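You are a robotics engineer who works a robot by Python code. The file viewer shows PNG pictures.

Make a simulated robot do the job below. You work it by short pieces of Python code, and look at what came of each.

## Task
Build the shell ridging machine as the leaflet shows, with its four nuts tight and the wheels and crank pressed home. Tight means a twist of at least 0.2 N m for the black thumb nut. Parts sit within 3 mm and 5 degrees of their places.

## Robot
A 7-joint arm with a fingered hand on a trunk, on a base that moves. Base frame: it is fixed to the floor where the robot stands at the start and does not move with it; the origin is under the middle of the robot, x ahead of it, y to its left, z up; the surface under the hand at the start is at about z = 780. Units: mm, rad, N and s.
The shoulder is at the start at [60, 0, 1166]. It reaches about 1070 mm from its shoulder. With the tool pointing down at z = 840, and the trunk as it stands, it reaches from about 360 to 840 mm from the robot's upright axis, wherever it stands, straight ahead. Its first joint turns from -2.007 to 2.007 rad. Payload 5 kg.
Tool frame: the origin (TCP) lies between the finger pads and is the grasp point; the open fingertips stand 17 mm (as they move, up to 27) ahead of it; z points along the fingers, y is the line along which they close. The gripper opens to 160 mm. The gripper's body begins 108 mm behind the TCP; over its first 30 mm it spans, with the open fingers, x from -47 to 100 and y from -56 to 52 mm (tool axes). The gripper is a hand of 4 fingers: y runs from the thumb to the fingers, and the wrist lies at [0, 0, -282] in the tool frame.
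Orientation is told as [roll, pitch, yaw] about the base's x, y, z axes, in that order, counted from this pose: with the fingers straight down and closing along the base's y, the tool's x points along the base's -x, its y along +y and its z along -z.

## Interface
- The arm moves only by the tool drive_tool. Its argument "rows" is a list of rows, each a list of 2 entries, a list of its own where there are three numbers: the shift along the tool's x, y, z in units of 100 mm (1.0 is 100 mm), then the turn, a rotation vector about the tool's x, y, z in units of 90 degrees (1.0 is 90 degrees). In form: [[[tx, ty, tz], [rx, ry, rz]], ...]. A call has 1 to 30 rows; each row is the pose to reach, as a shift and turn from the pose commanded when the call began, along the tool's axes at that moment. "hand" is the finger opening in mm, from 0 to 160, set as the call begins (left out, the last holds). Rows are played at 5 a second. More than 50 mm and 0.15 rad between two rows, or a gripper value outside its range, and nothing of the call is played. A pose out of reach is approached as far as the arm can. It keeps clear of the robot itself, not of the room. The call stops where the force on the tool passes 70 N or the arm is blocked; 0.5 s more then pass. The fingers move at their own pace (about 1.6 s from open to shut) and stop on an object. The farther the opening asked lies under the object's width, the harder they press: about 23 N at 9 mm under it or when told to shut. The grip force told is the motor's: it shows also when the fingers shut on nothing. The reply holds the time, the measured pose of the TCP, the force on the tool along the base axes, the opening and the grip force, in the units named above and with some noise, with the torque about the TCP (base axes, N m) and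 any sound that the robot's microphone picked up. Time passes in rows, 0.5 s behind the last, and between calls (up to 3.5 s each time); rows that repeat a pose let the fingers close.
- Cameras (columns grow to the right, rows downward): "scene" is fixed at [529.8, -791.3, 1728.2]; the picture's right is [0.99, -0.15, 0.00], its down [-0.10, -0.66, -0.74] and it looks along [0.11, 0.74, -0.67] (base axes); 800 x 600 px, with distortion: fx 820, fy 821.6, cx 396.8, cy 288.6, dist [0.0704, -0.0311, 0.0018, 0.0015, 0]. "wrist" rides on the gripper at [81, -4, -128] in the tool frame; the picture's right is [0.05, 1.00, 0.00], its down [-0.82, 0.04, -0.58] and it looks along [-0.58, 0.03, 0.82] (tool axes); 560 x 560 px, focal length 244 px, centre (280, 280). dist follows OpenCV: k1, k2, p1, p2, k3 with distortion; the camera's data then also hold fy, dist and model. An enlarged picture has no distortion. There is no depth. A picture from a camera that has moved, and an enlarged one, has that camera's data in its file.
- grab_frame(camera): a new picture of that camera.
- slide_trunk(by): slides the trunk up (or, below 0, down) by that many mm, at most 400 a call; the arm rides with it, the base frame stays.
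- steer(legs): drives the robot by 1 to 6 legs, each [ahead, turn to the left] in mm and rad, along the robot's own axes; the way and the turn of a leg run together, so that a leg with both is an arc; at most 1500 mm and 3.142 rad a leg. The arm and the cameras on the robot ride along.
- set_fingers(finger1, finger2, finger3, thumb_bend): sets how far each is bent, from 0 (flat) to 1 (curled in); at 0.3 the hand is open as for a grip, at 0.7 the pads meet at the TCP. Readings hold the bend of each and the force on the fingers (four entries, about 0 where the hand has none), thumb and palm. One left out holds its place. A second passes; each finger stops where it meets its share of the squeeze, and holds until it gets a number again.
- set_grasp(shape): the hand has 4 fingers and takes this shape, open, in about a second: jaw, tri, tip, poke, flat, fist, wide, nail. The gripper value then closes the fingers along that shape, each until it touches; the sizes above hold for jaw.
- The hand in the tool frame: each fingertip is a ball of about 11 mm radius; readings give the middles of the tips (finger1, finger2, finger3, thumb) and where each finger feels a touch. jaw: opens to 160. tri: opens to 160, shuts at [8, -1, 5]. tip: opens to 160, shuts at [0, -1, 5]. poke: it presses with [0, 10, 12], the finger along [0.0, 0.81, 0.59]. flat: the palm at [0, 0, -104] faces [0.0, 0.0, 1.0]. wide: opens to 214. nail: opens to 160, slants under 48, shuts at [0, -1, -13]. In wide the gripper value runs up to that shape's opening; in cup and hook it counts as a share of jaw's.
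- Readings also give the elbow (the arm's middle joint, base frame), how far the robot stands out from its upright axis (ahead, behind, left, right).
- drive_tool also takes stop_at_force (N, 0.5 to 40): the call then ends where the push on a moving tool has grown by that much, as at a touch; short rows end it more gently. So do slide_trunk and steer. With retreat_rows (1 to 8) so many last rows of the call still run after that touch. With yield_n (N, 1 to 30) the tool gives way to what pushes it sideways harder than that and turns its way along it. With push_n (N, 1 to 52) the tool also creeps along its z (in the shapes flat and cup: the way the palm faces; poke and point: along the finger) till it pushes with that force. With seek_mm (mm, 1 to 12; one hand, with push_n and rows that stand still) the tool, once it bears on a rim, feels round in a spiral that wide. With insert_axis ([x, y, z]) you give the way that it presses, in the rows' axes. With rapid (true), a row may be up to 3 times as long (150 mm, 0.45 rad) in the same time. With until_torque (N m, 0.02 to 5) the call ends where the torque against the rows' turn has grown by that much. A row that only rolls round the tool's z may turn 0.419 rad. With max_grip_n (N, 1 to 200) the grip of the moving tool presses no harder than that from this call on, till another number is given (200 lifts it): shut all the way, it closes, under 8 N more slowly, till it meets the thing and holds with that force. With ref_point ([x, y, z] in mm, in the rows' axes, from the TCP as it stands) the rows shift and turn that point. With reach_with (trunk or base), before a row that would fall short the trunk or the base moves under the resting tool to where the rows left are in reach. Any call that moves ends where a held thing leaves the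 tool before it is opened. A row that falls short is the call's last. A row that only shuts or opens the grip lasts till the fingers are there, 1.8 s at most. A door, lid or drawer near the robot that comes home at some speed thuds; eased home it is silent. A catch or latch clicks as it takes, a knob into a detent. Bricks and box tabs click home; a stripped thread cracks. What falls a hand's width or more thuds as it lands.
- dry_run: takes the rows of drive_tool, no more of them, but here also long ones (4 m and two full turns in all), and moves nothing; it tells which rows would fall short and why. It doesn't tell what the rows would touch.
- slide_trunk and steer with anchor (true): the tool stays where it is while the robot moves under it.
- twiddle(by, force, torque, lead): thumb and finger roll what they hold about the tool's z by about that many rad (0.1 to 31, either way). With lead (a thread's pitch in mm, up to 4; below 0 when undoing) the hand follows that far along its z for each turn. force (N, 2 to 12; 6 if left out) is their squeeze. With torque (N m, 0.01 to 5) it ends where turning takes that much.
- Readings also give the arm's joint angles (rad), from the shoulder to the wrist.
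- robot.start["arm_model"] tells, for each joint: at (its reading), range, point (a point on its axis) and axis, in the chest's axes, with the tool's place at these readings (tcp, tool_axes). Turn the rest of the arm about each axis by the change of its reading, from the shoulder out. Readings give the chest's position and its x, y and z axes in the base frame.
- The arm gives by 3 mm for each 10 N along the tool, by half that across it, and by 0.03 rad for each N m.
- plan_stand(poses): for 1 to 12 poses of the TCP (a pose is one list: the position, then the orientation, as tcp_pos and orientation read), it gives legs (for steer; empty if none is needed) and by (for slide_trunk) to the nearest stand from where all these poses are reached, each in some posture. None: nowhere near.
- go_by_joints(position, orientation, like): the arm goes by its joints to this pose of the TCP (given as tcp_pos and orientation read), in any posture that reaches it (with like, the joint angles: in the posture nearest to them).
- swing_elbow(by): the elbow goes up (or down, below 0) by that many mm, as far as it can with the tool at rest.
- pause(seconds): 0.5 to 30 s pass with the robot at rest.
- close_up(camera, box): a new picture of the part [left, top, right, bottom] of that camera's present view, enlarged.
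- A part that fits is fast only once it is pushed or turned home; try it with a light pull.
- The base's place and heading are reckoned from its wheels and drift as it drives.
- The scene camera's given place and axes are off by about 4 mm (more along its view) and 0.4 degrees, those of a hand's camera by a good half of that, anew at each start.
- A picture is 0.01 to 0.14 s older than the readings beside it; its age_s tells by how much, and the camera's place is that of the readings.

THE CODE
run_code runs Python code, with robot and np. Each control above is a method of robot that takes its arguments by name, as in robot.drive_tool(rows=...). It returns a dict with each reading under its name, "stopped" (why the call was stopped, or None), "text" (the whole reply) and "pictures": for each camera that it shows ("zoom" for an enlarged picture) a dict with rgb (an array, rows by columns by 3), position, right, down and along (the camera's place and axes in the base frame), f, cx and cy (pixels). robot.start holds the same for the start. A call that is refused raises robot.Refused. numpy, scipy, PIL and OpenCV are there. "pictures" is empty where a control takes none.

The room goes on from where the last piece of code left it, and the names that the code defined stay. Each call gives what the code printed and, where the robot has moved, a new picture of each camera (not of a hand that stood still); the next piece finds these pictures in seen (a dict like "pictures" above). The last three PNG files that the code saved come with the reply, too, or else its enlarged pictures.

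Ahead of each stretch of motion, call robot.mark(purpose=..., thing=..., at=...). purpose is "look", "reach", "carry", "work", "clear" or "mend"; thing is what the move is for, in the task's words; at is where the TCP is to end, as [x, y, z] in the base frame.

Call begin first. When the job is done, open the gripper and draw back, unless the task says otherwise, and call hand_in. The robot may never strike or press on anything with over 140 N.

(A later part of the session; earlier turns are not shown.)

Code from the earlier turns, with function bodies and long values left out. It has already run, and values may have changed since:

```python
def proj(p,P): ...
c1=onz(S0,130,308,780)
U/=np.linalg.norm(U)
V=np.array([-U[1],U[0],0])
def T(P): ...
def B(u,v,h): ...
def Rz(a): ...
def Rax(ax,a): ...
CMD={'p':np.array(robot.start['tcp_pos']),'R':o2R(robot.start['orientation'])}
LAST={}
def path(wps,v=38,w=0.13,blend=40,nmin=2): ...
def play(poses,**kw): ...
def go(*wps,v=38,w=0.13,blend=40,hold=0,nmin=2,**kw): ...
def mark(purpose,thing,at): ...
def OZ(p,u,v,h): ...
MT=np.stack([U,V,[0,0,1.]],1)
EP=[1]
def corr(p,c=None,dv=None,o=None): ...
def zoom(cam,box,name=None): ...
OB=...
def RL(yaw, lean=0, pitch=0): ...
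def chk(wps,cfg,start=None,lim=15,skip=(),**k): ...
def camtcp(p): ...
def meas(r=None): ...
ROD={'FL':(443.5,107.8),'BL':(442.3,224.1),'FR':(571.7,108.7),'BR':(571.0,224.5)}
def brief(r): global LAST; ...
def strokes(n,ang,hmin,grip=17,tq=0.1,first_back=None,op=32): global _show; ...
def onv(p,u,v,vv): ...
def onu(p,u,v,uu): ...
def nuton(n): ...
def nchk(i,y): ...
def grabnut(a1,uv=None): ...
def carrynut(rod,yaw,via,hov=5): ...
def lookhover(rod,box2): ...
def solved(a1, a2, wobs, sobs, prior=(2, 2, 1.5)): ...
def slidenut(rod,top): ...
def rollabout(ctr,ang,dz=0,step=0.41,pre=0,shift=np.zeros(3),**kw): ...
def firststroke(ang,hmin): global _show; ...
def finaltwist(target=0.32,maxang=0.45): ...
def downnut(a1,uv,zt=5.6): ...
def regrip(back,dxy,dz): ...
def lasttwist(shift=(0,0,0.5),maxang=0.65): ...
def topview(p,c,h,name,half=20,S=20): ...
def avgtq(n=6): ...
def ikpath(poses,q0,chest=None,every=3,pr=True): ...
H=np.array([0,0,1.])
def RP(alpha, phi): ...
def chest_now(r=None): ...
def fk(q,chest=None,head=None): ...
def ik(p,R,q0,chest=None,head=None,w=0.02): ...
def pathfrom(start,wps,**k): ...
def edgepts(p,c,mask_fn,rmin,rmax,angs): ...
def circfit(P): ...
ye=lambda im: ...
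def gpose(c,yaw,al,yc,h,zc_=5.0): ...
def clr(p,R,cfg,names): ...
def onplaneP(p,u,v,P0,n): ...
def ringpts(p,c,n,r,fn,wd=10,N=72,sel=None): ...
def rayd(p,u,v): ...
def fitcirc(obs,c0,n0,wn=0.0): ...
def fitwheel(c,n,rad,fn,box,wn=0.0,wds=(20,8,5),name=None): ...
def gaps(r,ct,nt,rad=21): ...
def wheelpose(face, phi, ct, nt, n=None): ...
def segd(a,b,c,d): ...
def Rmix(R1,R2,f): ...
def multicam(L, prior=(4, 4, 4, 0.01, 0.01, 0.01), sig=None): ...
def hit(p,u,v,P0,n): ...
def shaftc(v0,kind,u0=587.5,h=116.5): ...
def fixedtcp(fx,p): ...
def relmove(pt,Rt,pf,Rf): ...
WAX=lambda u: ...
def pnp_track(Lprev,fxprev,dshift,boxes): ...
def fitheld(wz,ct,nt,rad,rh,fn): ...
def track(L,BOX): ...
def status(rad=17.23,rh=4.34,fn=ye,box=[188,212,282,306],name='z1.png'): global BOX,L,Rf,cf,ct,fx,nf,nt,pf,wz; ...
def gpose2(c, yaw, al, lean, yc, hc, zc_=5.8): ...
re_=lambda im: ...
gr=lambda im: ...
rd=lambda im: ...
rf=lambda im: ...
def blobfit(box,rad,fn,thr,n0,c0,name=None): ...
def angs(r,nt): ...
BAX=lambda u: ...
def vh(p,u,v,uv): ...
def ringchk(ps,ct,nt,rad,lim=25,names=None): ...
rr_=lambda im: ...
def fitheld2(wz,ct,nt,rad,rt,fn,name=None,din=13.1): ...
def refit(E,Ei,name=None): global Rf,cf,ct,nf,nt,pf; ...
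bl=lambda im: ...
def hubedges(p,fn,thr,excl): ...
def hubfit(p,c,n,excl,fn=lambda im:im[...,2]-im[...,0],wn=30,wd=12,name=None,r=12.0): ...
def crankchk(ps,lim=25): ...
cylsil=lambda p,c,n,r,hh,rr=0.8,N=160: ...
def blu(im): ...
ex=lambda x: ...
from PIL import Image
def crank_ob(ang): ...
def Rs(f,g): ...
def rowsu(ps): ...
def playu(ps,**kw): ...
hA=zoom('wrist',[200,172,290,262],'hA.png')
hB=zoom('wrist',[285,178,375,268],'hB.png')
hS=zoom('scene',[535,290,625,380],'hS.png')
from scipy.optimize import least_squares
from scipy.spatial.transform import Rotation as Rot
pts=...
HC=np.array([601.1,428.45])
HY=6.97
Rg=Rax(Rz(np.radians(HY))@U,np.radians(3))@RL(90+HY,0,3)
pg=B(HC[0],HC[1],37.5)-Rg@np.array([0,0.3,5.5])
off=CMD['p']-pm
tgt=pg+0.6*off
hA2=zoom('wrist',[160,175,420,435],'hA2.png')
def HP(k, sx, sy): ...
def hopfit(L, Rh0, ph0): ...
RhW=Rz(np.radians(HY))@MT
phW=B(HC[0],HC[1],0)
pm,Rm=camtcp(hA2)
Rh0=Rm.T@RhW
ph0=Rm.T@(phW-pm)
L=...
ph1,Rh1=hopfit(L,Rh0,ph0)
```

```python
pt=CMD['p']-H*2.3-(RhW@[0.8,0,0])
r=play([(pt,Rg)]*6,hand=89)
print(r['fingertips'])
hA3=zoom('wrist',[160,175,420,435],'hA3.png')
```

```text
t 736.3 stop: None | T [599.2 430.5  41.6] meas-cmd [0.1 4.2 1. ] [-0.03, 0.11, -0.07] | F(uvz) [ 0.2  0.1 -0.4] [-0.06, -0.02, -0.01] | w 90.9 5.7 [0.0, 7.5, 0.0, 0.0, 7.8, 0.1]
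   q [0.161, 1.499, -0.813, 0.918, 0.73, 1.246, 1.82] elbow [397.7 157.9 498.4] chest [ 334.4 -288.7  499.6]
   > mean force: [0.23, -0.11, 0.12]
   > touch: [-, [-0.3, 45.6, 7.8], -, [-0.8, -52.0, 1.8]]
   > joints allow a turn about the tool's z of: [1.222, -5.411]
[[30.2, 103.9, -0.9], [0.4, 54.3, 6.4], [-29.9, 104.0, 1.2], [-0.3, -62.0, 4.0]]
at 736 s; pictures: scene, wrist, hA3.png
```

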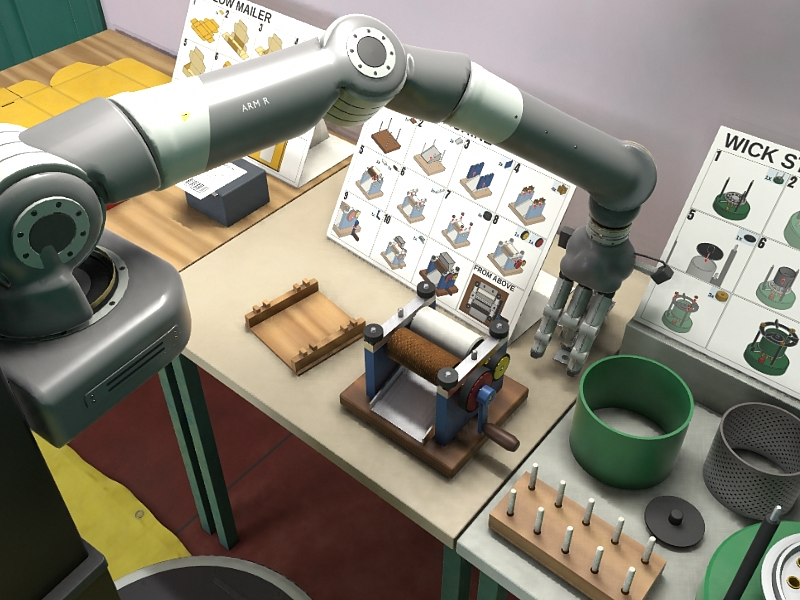

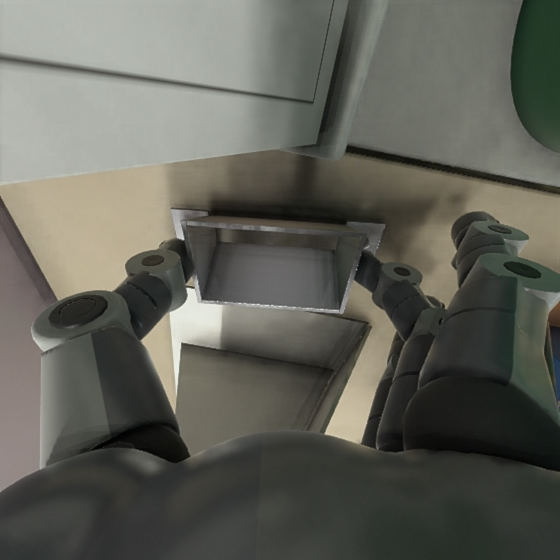

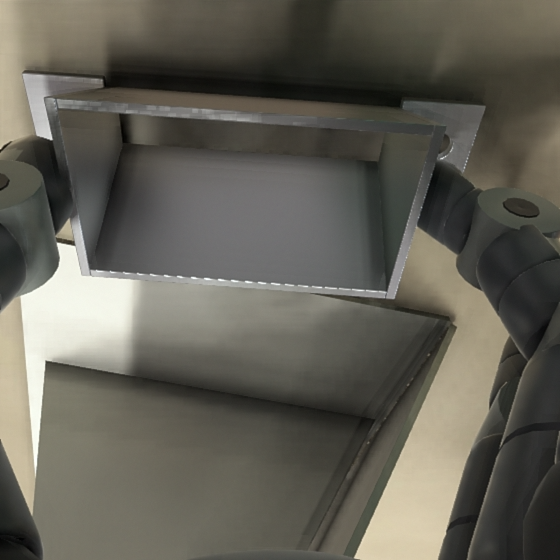

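```python
r=play([(pt,Rg)]*3,hand=83)
print(r['fingertips'])
hA3=zoom('wrist',[160,175,420,435],'hA3.png')
```

```text
t 737.4 stop: None | T [599.3 430.2  41.5] meas-cmd [0.2 3.9 0.9] [-0.05, 0.12, -0.09] | F(uvz) [ 0.1 -0.3  0.1] [-0.1, 0.02, 0.0] | w 96.4 22.8 [0.0, 18.9, 0.0, 0.0, 18.6, 0.0]
   q [0.161, 1.499, -0.813, 0.918, 0.73, 1.246, 1.82] elbow [397.7 157.9 498.4] chest [ 334.4 -288.7  499.6]
   > mean force: [0.13, 0.25, 0.03]
   > touch: [-, [0.3, 47.3, 5.3], -, [-1.0, -51.5, 4.2]]
   > joints allow a turn about the tool's z of: [1.222, -5.411]
[[29.8, 95.3, 3.7], [0.4, 54.3, 6.4], [-29.1, 108.4, -1.5], [-0.7, -60.8, 3.3]]
at 737 s; pictures: scene, wrist, hA3.png
```

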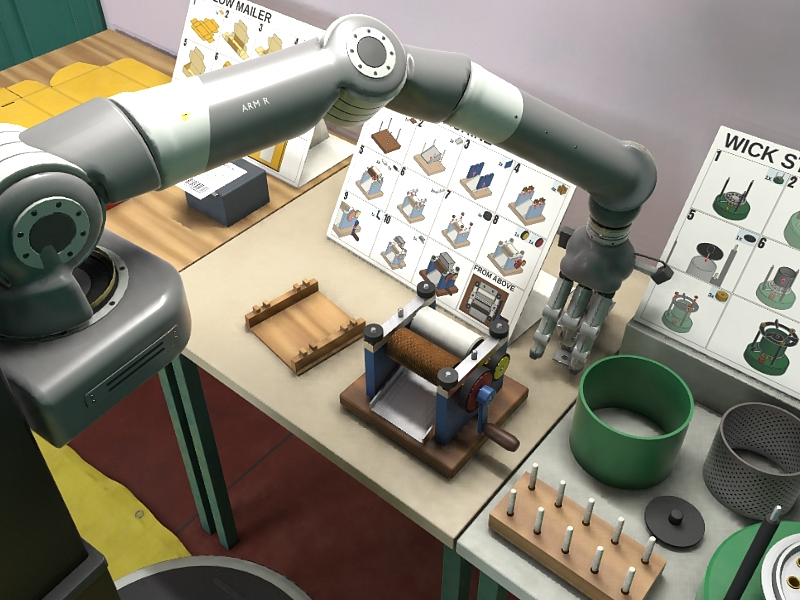

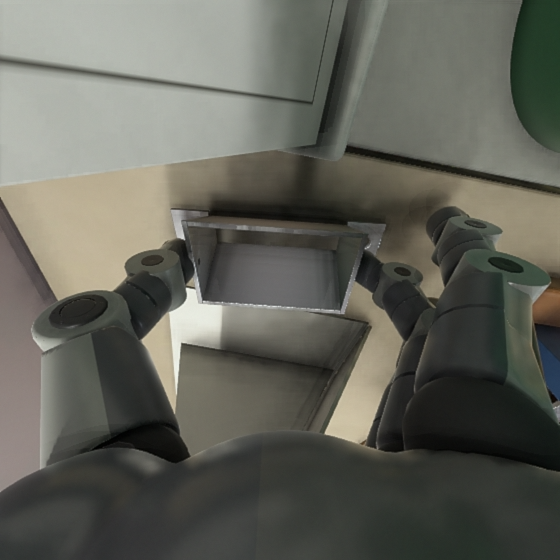

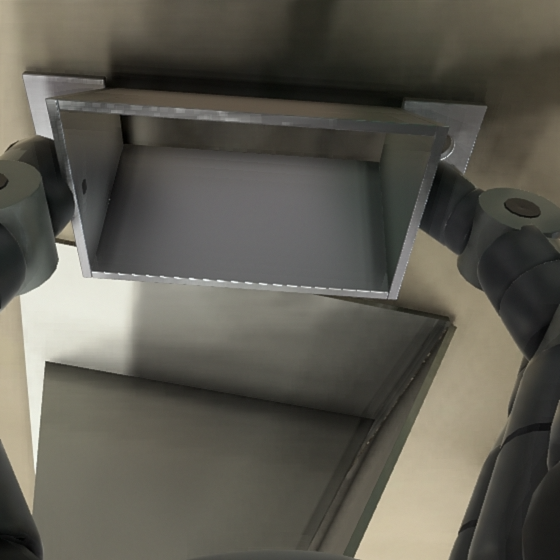

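```python
L=[(hA3,'ri',1,1,46,100),(hA3,'ri',1,-1,449,128),(hA3,'ri',-1,-1,397,299),(hA3,'ri',-1,1,82,277),(hA3,'fl',1,1,23,74),(hA3,'fl',1,-1,487,107)]
ph2,Rh2=hopfit(L,Rh1,ph1)
pm,Rm=camtcp(hA3);print('hopper now',T(pm+Rm@ph2),np.degrees(Rot.from_matrix(Rm@Rh2@RhW.T).as_rotvec())@MT)
PL=np.array([442.9,166.0]);PR=np.array([571.4,166.6])
def hoppose(hb,ph_,Rh_,du=0,dv=0):
    c=(PL+PR)/2;d=PL-PR;yaw=np.arctan2(-d[0],d[1])
    Rw=Rz(yaw)@MT;R=Rw@Rh_.T
    return B(c[0]+du,c[1]+dv,hb)-R@ph_,R
pH,RH=hoppose(166,ph2,Rh2)
pc=CMD['p'].copy();Rc=CMD['R'].copy()
wps=[(pc+H*45,Rc),(pc+H*150-V*30,Rc),(B(575,300,245),Rmix(Rc,RH,0.35)),(pH+H*32+V*15+U*5,RH),(pH,RH)]
cfg=(96,55,108,-61)
print(chk(wps,cfg,lim=25,skip=('hopper',),blend=50))
# held hopper against the room
G=np.array([[x,y,z] for x,z in ((-15.7,0),(15.7,0),(0,0)) for y in np.linspace(-75.8,75.8,17)]+[[x,y,47.5] for x in (-29.8,29.8) for y in np.linspace(-49,49,9)])
def hchk(ps,ph_,Rh_,lim=20):
    o={}
    for p,R in ps:
        P=(p+(ph_+G@Rh_.T)@R.T-c1)@MT
        for n,f in OB.items():
            if n in('hopper','table'):continue
            d=f(P).min()
            if d<lim and (n not in o or d<o[n][0]): o[n]=(round(float(d),1),T(p).round(0).tolist())
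    print(o)
hchk(path(wps,v=5,w=0.05,blend=50),ph2,Rh2)
pF,RF=hoppose(138.5,ph2,Rh2)
print(clr(pF,RF,cfg,['pinL','pinR','onFR','onBR','onFL','onBL','redw','yellow','crank']))
print(clr(pF,RF,(125,72,125,-73),['pinL','pinR','onFR','onBR','onFL','onBL','redw','yellow','crank']))
ps=path(wps,v=32,w=0.11,blend=50);print(len(ps))
ikpath(ps,np.array(LAST['joint angles']),chest_now())
print(robot.dry_run(rows=rowsu(ps))['text'].split('fingertips')[0])
```

```text
res mm [0.3 0.2 0.2 0.4 0.2 0.1] shift [ 0.5 -3.2 -2.7] [ 0.4 -0.1  0. ]
hopper now [598.2 432.9   0. ] [ 0.2 -0.1 -0.1]
clear: {'table': (20.4, 'f1', [599.0, 426.0, 42.0]), 'leaf': (11.7, 'block', [599.0, 426.0, 42.0]), 'wleaf': (19.0, 'cam', [599.0, 426.0, 42.0])}
11.7
{'leaf': (17.0, [588.0, 353.0, 215.0]), 'pinL': (15.5, [510.0, 167.0, 207.0]), 'pinR': (15.5, [510.0, 167.0, 207.0]), 'redw': (18.5, [510.0, 167.0, 207.0])}
{'pinL': (16.1, 'thumb'), 'pinR': (10.2, 'f2'), 'onFR': (37.7, 'f2'), 'onBR': (23.4, 'f1'), 'onFL': (39.5, 'thumb'), 'onBL': (38.3, 'thumb'), 'redw': (24.3, 'f3'), 'yellow': (21.3, 'f1'), 'crank': (38.6, 'f3')}
{'pinL': (16.6, 'thumb'), 'pinR': (9.5, 'f2'), 'onFR': (37.6, 'f2'), 'onBR': (36.9, 'f2'), 'onFL': (39.8, 'thumb'), 'onBL': (38.5, 'thumb'), 'redw': (16.9, 'f2'), 'yellow': (27.7, 'f2'), 'crank': (41.5, 'f2')}
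22
[599. 426.  50.] [ 0.1  1.5 -0.8  1.   0.7  1.2  1.8] e0.0 elb [380. 151. 509.] wr [616. 413. 331.]
[599. 413. 131.] [ 0.1  1.3 -0.8  1.1  0.7  1.3  1.7] e0.0 elb [359. 146. 574.] wr [616. 400. 412.]
[593. 373. 201.] [ 0.   1.1 -0.9  1.3  0.6  1.3  1.6] e0.0 elb [338. 127. 644.] wr [611. 362. 482.]
[577. 314. 234.] [ 0.   0.9 -0.8  1.6  0.5  1.2  1.2] e0.0 elb [326.  95. 706.] wr [597. 310. 515.]
[559. 270. 243.] [-0.   0.8 -0.8  1.7  0.4  1.1  1. ] e0.0 elb [323.  68. 743.] wr [580. 273. 524.]
[540. 231. 242.] [-0.   0.7 -0.7  1.9  0.4  1.   0.7] e0.0 elb [322.  43. 771.] wr [558. 240. 523.]
[523. 197. 238.] [-0.   0.6 -0.7  2.   0.3  0.9  0.5] e0.0 elb [324.  21. 792.] wr [537. 212. 519.]
[510. 167. 207.] [ 0.   0.6 -0.6  2.1  0.4  0.8  0.4] e0.0 elb [328.  21. 792.] wr [523. 183. 488.]
every row is in reach
at 737 s; pictures: scene, wrist
```

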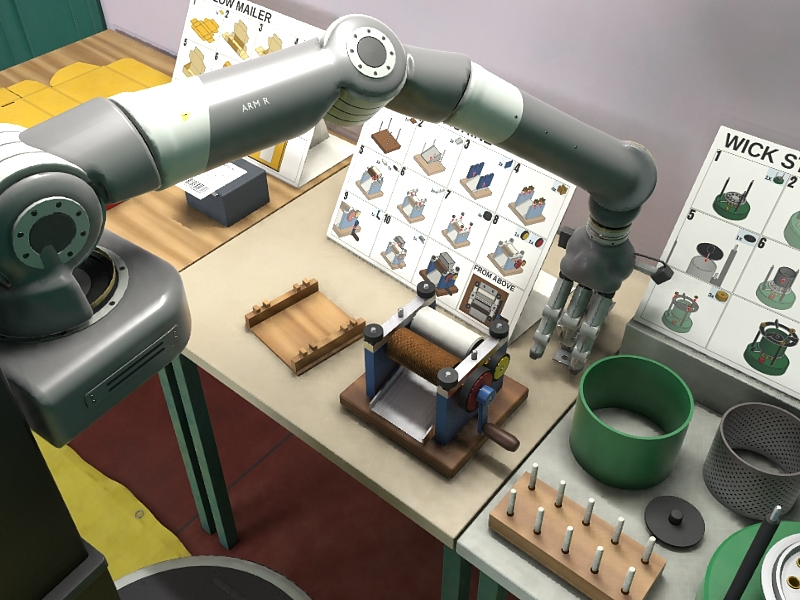

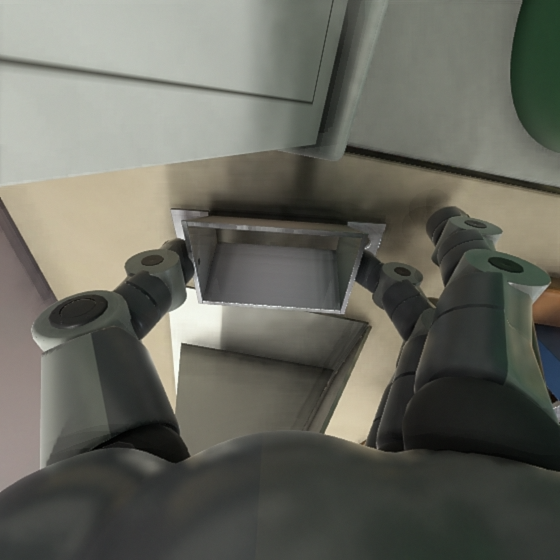

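```python
wps=[(pc+H*45+U*2,Rc),(pc+H*150-V*30+U*6,Rc),(B(588,290,245),Rmix(Rc,RH,0.35)),(pH+H*32+V*15+U*8,RH),(pH,RH)]
m=chk(wps,cfg,lim=25,skip=('hopper',),blend=50);hchk(path(wps,v=5,w=0.05,blend=50),ph2,Rh2)
assert m>8
ps=path(wps,v=28,w=0.10,blend=50);print(len(ps))
mark('carry','hopper',pF)
r=playu(ps+[ps[-1]]*2)
print(r['fingertips'])
hw2=robot.grab_frame(camera='wrist')['pictures']['wrist'];hw2['ep']=EP[0]
Image.fromarray(hw2['rgb']).resize((1120,1120),Image.BICUBIC).save('hw2.png')
sz=zoom('scene',[370,250,520,400],'sz.png')
```

```text
clear: {'table': (20.4, 'f1', [599.0, 426.0, 42.0]), 'leaf': (11.8, 'block', [599.0, 426.0, 42.0]), 'wleaf': (19.0, 'cam', [599.0, 426.0, 42.0])}
{'pinL': (15.5, [510.0, 167.0, 207.0]), 'pinR': (15.5, [510.0, 167.0, 207.0]), 'redw': (18.5, [510.0, 167.0, 207.0])}
24
t 742.7 stop: None | T [509.5 170.3 208.3] meas-cmd [-0.3  3.2  0.9] [-0.06, 0.07, -0.26] | F(uvz) [ 1.1 -0.6 -0.3] [-0.01, -0.0, -0.01] | w 100.7 23.1 [0.1, 21.9, 0.0, 0.0, 21.9, 0.0]
   q [-0.012, 0.648, -0.628, 2.075, 0.412, 0.806, 0.391] elbow [331.3  32.8 786.7] chest [ 335.5 -288.7  501.5]
   > mean force: [0.32, 0.02, -1.11]
   > touch: [-, [0.1, 46.5, 5.9], -, [-0.2, -50.8, 4.4]]
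   > joints allow a turn about the tool's z of: [3.84, -4.538]
[[29.7, 94.2, 4.1], [0.4, 54.3, 6.4], [-30.4, 96.3, 4.1], [-0.7, -60.8, 3.3]]
at 743 s; pictures: scene, wrist, hw2.png, sz.png
```

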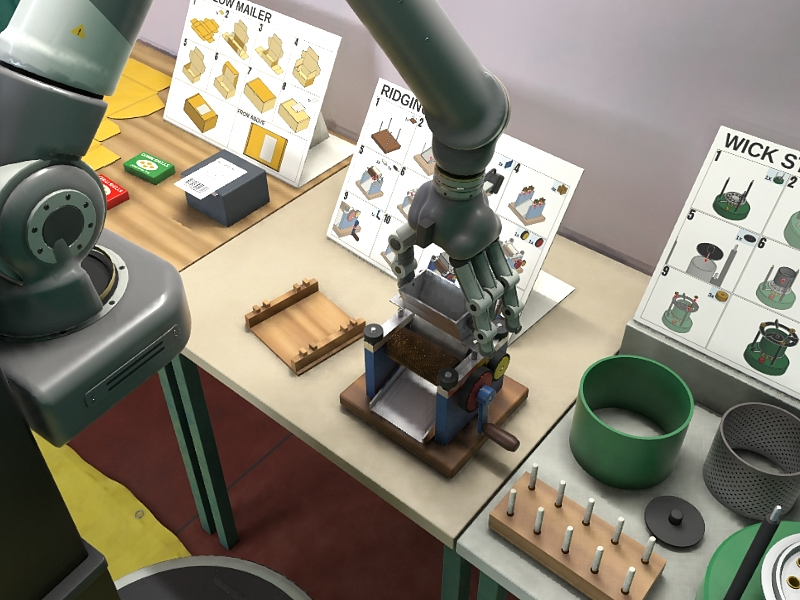

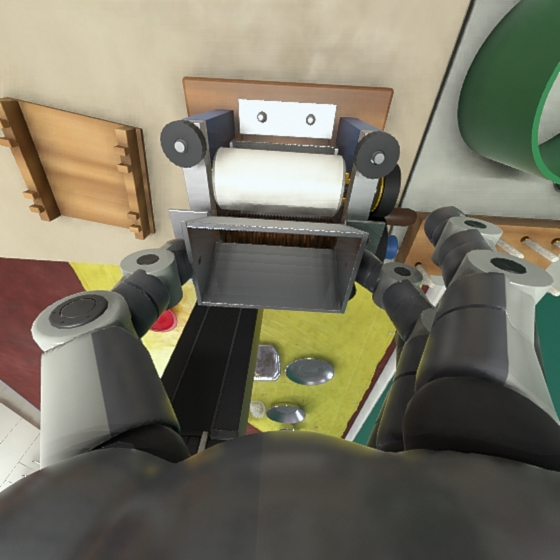

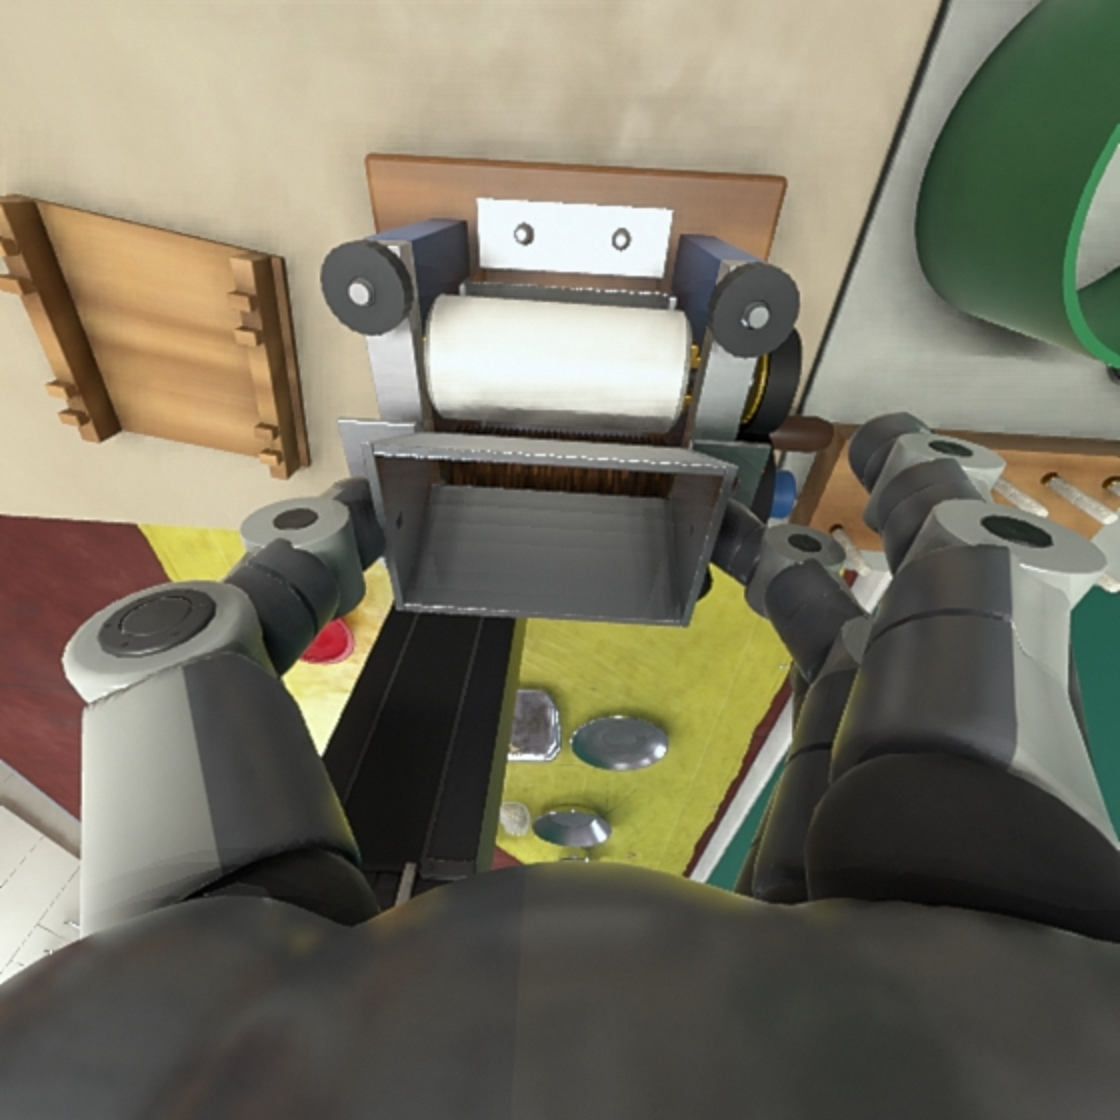

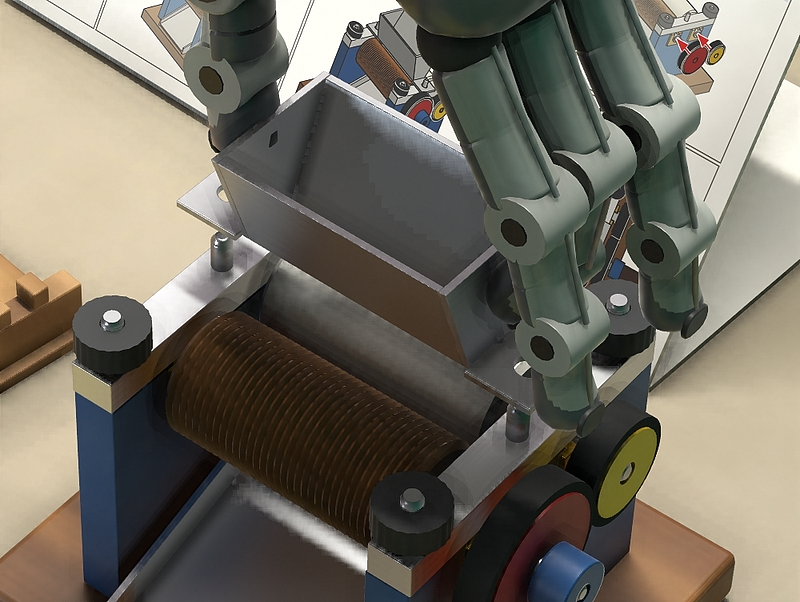

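```python
wA=zoom('wrist',[150,60,410,320],'wA.png')
sL=zoom('scene',[378,280,438,340],'sL.png')
sR=zoom('scene',[440,315,500,375],'sR.png')
```

```text
at 743 s; pictures: wA.png, sL.png, sR.png
```

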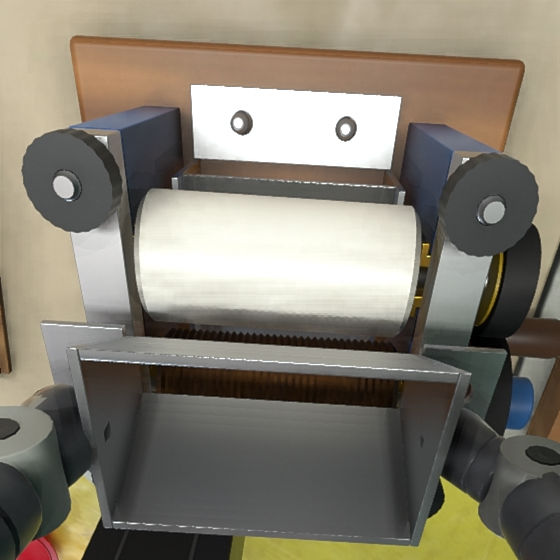

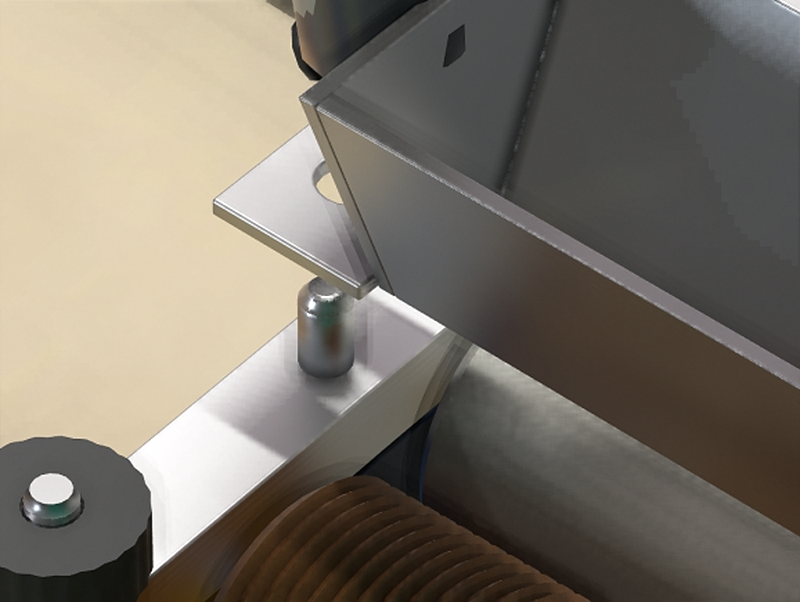

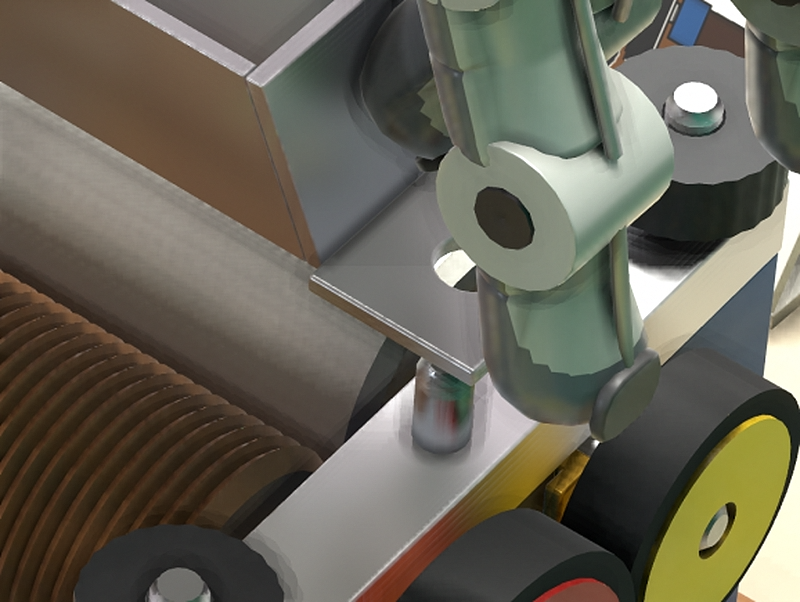

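```python
print(ROD)
L=[(wA,'ri',1,1,67,349),(wA,'ri',1,-1,471,374),(wA,'ri',-1,-1,418,547),(wA,'ri',-1,1,103,529),(wA,'fl',1,1,41,322),(wA,'fl',1,-1,506,350)]
ph3,Rh3=hopfit(L,Rh2,ph2)
print('raw rods',OZ(wA,63,186,157),OZ(wA,493,211,157))
fx=multicam([(wA,B(442.3,224.1,157),63,186),(wA,B(571.0,224.5,157),493,211)],prior=(3,3,1.5,.003,.003,.008))
pf,Rf=fixedtcp(fx,wA)
for sy in (1,-1): print('hole',T(pf+Rf@(ph3+Rh3@HP('ho',0,sy))))
print('hopper up',(Rf@Rh3[:,2])@MT*57.3)
hb=T(pf+Rf@ph3)[2];print(hb)
print('scene: pinL',OZ(sL,325,290,151.3),OZ(sL,326,359,138.5),'FL',OZ(sL,51,488,157))
print('scene: pinR',OZ(sR,441,366,151.3),OZ(sR,442,436,138.5),'BR',OZ(sR,695,97,157),'FR',OZ(sR,178,582,157))
for p,k,sx,sy,x,y in [(sL,'fl',-1,1,213,203),(sL,'ri',-1,1,300,98),(sL,'ho',0,1,348,179),(sR,'fl',-1,-1,473,372),(sR,'ri',-1,-1,260,84),(sR,'ho',0,-1,470,262)]:
    Pm=T(pf+Rf@(ph3+Rh3@HP(k,sx,sy)));print(k,sx,sy,'scene-wrist',OZ(p,x,y,Pm[2])-Pm)
```

```text
{'FL': (443.5, 107.8), 'BL': (442.3, 224.1), 'FR': (571.7, 108.7), 'BR': (571.0, 224.5)}
res mm [0.5 0.2 0.5 0.7 0.6 0.7] shift [ 0.3 -0.7 -0.5] [ 1.   0.2 -0.2]
raw rods [440.3 223.1 157. ] [568.9 224.4 157. ]
cam shift [2.13, 0.5, 0.2] [0.0, -0.03, -0.36] res/sig [0.2 0.2]
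hole [443.7 170.6 171.2]
hole [572.2 170.1 169. ]
hopper up [ 1.  -0.1 57.3]
167.611657972466
scene: pinL [442.5 166.6 151.3] [443.  166.2 138.5] FL [443.3 108.  157. ]
scene: pinR [571.1 166.6 151.3] [572.1 166.6 138.5] BR [570.4 225.2 157. ] FR [571.  109.2 157. ]
fl -1 1 scene-wrist [ 1.  -1.2  0. ]
ri -1 1 scene-wrist [ 1.  -0.2  0. ]
ho 0 1 scene-wrist [ 0.5 -0.9  0. ]
fl -1 -1 scene-wrist [ 0.5 -0.1  0. ]
ri -1 -1 scene-wrist [-0.4  0.5  0. ]
ho 0 -1 scene-wrist [-0.1 -0.1  0. ]
at 743 s; pictures: none, as the robot has not moved
```

```python
PL=np.array([442.7,166.3]);PR=np.array([571.3,166.7])
pt,Rt=hoppose(156,ph3,Rh3)
pn,Rn=relmove(pt,Rt,pf,Rf)
print((pn-CMD['p'])@MT)
r=go((pn,Rn),v=6,hold=2,stop_at_force=5)
wA2=zoom('wrist',[150,60,410,320],'wA.png')
sL2=zoom('scene',[378,280,438,340],'sL.png')
sR2=zoom('scene',[440,315,500,375],'sR.png')
```

```text
[ -1.6  -3.8 -11.6]
t 744.3 stop: None | T [508.7 165.9 196. ] meas-cmd [0.6 2.5 0.2] [0.23, -0.05, -0.28] | F(uvz) [-0.5 -0.4 -1.3] [0.01, 0.01, -0.02] | w 100.7 23.1 [0.0, 21.7, 0.1, 0.1, 21.8, 0.0]
   q [-0.014, 0.663, -0.614, 2.098, 0.447, 0.749, 0.393] elbow [331.2  35.1 781.6] chest [ 335.6 -288.7  501.5]
   > mean force: [0.17, -0.07, -1.47]
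   > touch: [-, [0.5, 47.0, 5.7], -, [0.0, -51.7, 4.1]]
   > joints allow a turn about the tool's z of: [3.84, -4.538]
at 744 s; pictures: scene, wrist, wA.png, sL.png, sR.png
```

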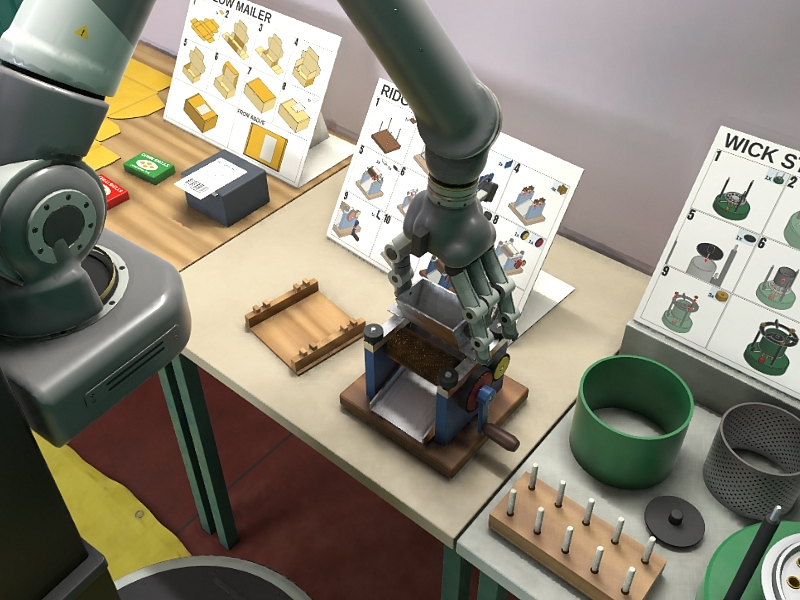

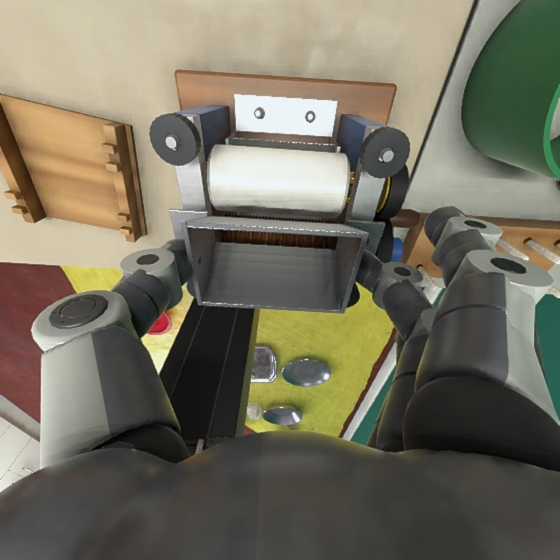

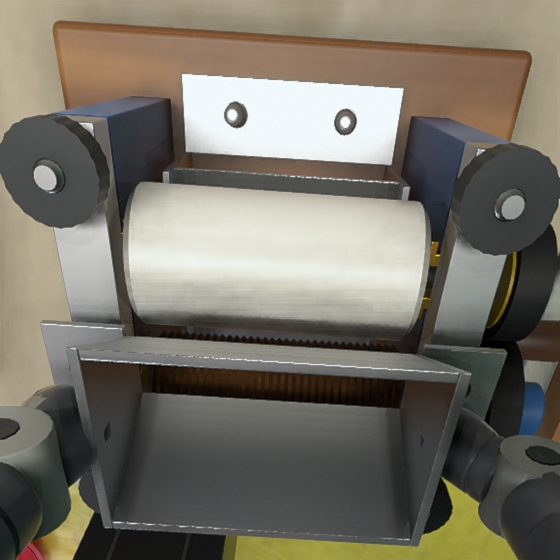

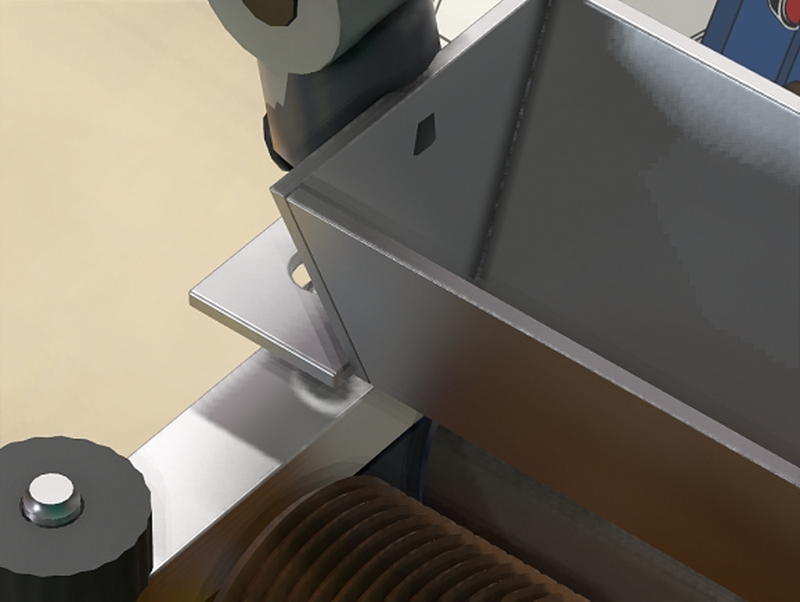

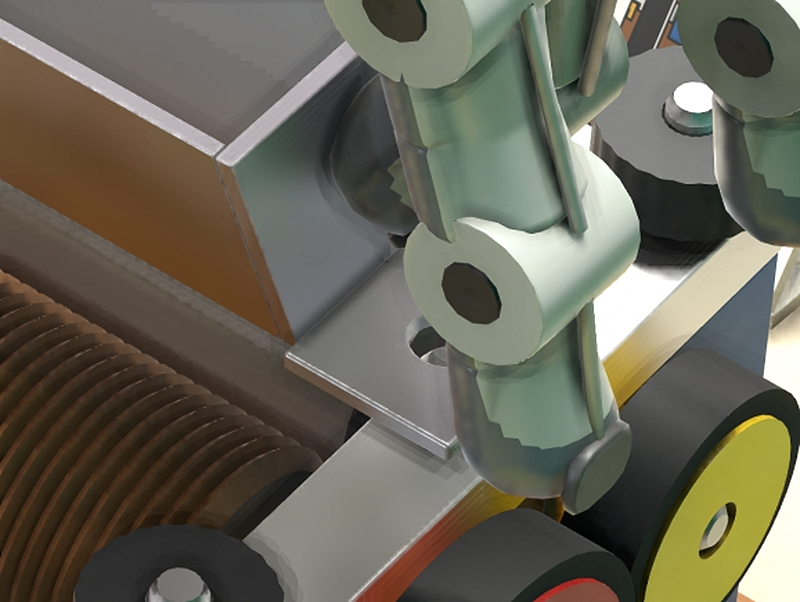

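```python
print('raw rods',OZ(wA2,45,177,157),OZ(wA2,511,206,157))
fx=multicam([(wA2,B(442.3,224.1,157),45,177),(wA2,B(571.0,224.5,157),511,206)],prior=(3,3,1.5,.003,.003,.008))
pf,Rf=fixedtcp(fx,wA2)
for sy in (1,-1): print('hole',T(pf+Rf@(ph3+Rh3@HP('ho',0,sy))))
for p,k,sx,sy,x,y in [(sL2,'fl',-1,1,189,293),(sL2,'ri',-1,1,270,188),(sR2,'fl',-1,-1,447,447),(sR2,'ri',-1,-1,230,166),(sR2,'ho',0,-1,443,338)]:
    Pm=T(pf+Rf@(ph3+Rh3@HP(k,sx,sy)));print(k,sx,sy,'scene-wrist',OZ(p,x,y,Pm[2])-Pm)
```

```text
raw rods [441.  222.9 157. ] [569.4 224.2 157. ]
cam shift [1.52, 0.75, 0.25] [0.01, -0.03, -0.35] res/sig [0.2 0.2]
hole [443.1 166.1 157.7]
hole [571.6 166.5 158. ]
fl -1 1 scene-wrist [ 1.1 -1.5  0. ]
ri -1 1 scene-wrist [ 1.1 -0.6  0. ]
fl -1 -1 scene-wrist [ 0.7 -0.9  0. ]
ri -1 -1 scene-wrist [ 0.3 -0.4  0. ]
ho 0 -1 scene-wrist [ 0.2 -1.   0. ]
at 744 s; pictures: none, as the robot has not moved
```

```python
pn=CMD['p']-H*18.5-U*0.5+V*0.5
r=go((pn,None),v=3.5,hold=2,stop_at_force=4)
wA3=zoom('wrist',[140,60,420,340],'wA.png')
sL3=zoom('scene',[378,290,438,350],'sL.png')
sR3=zoom('scene',[440,325,500,385],'sR.png')
```

```text
t 746.4 stop: stopped in row 8: the force on the tool changed by as much as was asked; the commanded pose now lies on the row's line, as far along as the tool got | T [508.4 165.  181.8] meas-cmd [0. 0. 0.] [0.0, 0.0, 0.0] | F(uvz) [ 1.1  0.6 -0.7] [0.01, -0.02, 0.0] | w 101.0 23.5 [0.0, 23.1, 0.0, 0.1, 21.6, 0.0]
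   q [0.005, 0.688, -0.59, 2.1, 0.483, 0.714, 0.38] elbow [333.2  42.6 776.2] chest [ 335.8 -288.7  501.5]
   > touch: [-, [0.1, 47.5, 6.1], -, [0.1, -50.9, 3.6]]
   > joints allow a turn about the tool's z of: [3.665, -4.712]
at 746 s; pictures: scene, wrist, wA.png, sL.png, sR.png
```

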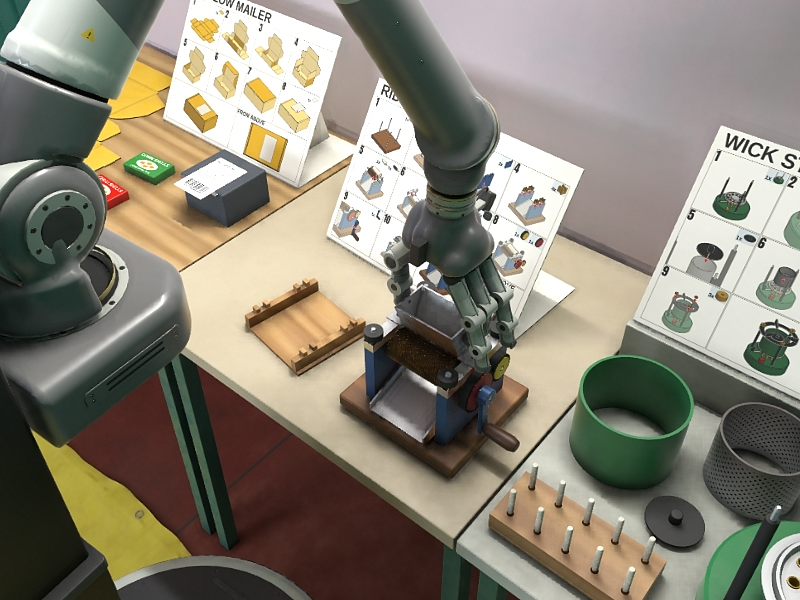

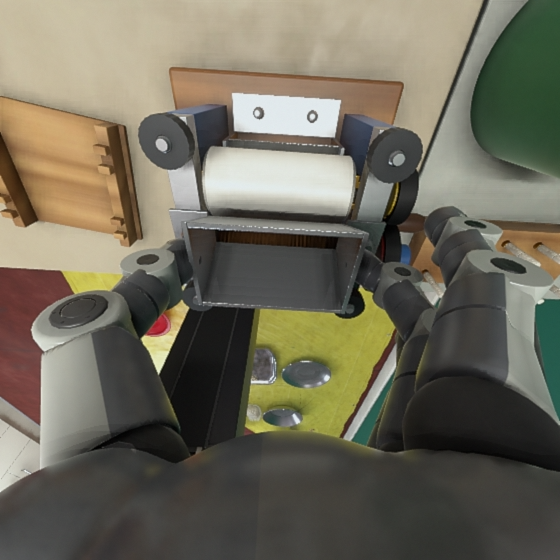

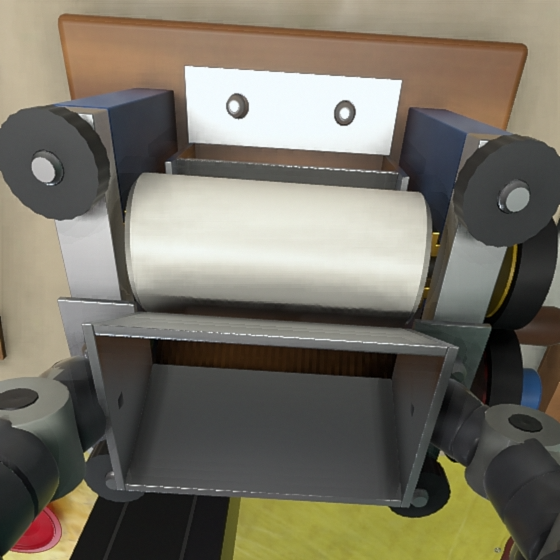

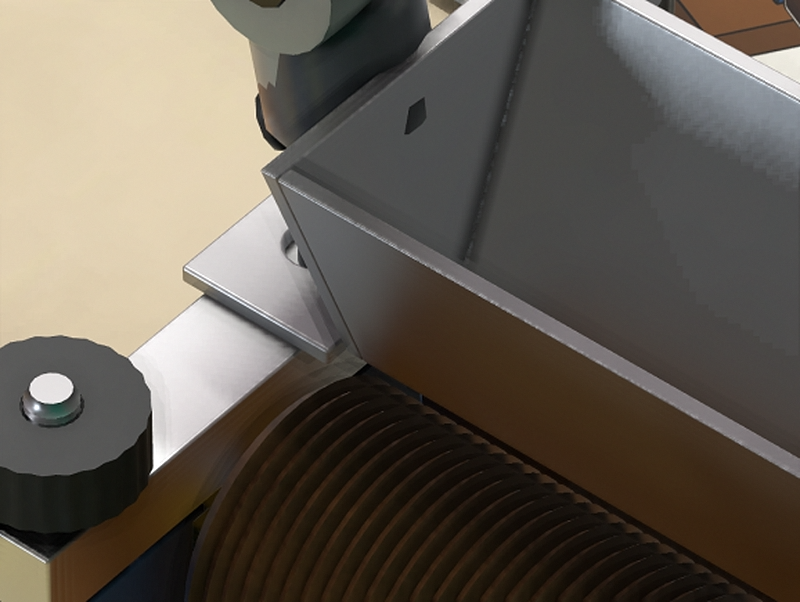

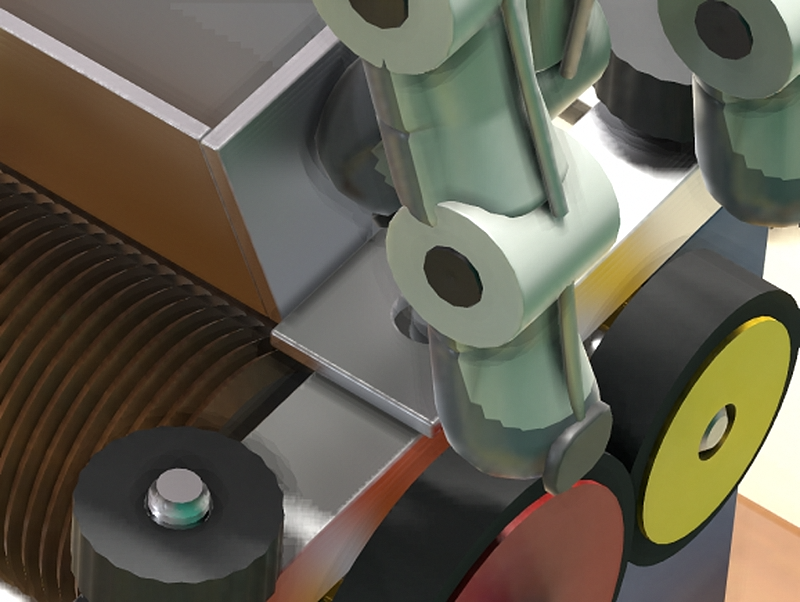

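```python
print('raw rods',OZ(wA3,44,168,157),OZ(wA3,516,198,157))
L=[(wA3,'ri',1,1,82,324),(wA3,'ri',1,-1,459,348),(wA3,'ri',-1,-1,410,506),(wA3,'ri',-1,1,115,490),(wA3,'fl',1,1,58,299),(wA3,'fl',1,-1,490,325)]
ph4,Rh4=hopfit(L,Rh3,ph3)
fx=multicam([(wA3,B(442.3,224.1,157),44,168),(wA3,B(571.0,224.5,157),516,198)],prior=(3,3,1.5,.003,.003,.008))
pf,Rf=fixedtcp(fx,wA3)
for sy in (1,-1): print('hole',T(pf+Rf@(ph4+Rh4@HP('ho',0,sy))))
print('up',(Rf@Rh4[:,2])@MT*57.3)
for p,k,sx,sy,x,y in [(sL3,'fl',-1,1,184,269),(sL3,'ri',-1,1,261,170),(sR3,'fl',-1,-1,433,425),(sR3,'ri',-1,-1,217,148)]:
    Pm=T(pf+Rf@(ph4+Rh4@HP(k,sx,sy)));print(k,sx,sy,Pm,'scene-wrist',OZ(p,x,y,Pm[2])-Pm)
print(np.array(r['force'])@MT, r['text'][:600])
```

```text
raw rods [441.6 223.3 157. ] [570.  224.5 157. ]
res mm [0.3 0.3 0.3 0.8 0.5 0.5] shift [ 0.3  0.1 -0.1] [0.2 0.2 0.1]
cam shift [0.95, 0.41, 0.28] [0.0, -0.02, -0.3] res/sig [0.2 0.2]
hole [442.3 165.1 143.7]
hole [570.8 165.4 143.5]
up [ 0.1 -0.4 57.3]
fl -1 1 [430.8 149.3 143.6] scene-wrist [ 1.7 -1.7  0. ]
ri -1 1 [457.7 135.  188.5] scene-wrist [ 1.4 -1.1 -0. ]
fl -1 -1 [582.4 149.7 143.4] scene-wrist [ 0.9 -0.8  0. ]
ri -1 -1 [555.8 135.3 188.4] scene-wrist [ 0.4 -0.4  0. ]
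[ 1.1  0.6 -0.7] time_s: 746.4
tcp_pos: [708.4, -7.9, 961.8]
orientation: [-0.027, -0.053, -2.425]
force: [1.2, -0.4, -0.7]
ft_torque: [-0.01, -0.02, 0.0]
gripper_width: 101.0
gripper_force: 23.5
shape: tip
bend: [0.27, 0.48, 0.26, 0.43]
finger forces: [0.0, 23.1, 0.0, 0.1, 21.6, 0.0]
fingertips: [[29.7, 94.2, 4.1], [0.4, 54.3, 6.4], [-30.4, 96.3, 4.1], [-0.7, -60.8, 3.3]]
touch: [-, [0.1, 47.5, 6.1], -, [0.1, -50.9, 3.6]]
joint angles: [0.005, 0.688, -0.59, 2.1, 0.483, 0.714, 0.38]
elbow: [492.7, 49.7, 1556.2]
joints allow a turn about the tool's z of: [3.665, -4.712]
trunk travel left (down, up): [-888.0, 10
at 746 s; pictures: none, as the robot has not moved
```

```python
pn=CMD['p']-H*2.8+V*1.3
r=go((pn,None),v=2,hold=2)
print(np.array(r['mean force'])@MT)
sL3=zoom('scene',[378,290,438,350],'sL.png')
```

```text
t 747.7 stop: None | T [508.8 167.8 179.9] meas-cmd [0.4 1.6 0.9] [0.19, 0.14, 0.02] | F(uvz) [ 1.1 -0.9  2.2] [-0.02, 0.01, 0.01] | w 101.0 22.8 [0.1, 23.1, 0.0, 0.1, 22.0, 0.0]
   q [0.007, 0.695, -0.586, 2.091, 0.482, 0.719, 0.38] elbow [337.4  44.9 779.1] chest [ 335.5 -289.1  501.5]
   > mean force: [-0.78, -2.19, 2.92]
   > touch: [-, [-0.9, 46.8, 6.2], -, [0.7, -51.0, 4.3]]
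   > joints allow a turn about the tool's z of: [3.665, -4.712]
[ 1.1 -2.   2.9]
at 748 s; pictures: scene, wrist, sL.png
```

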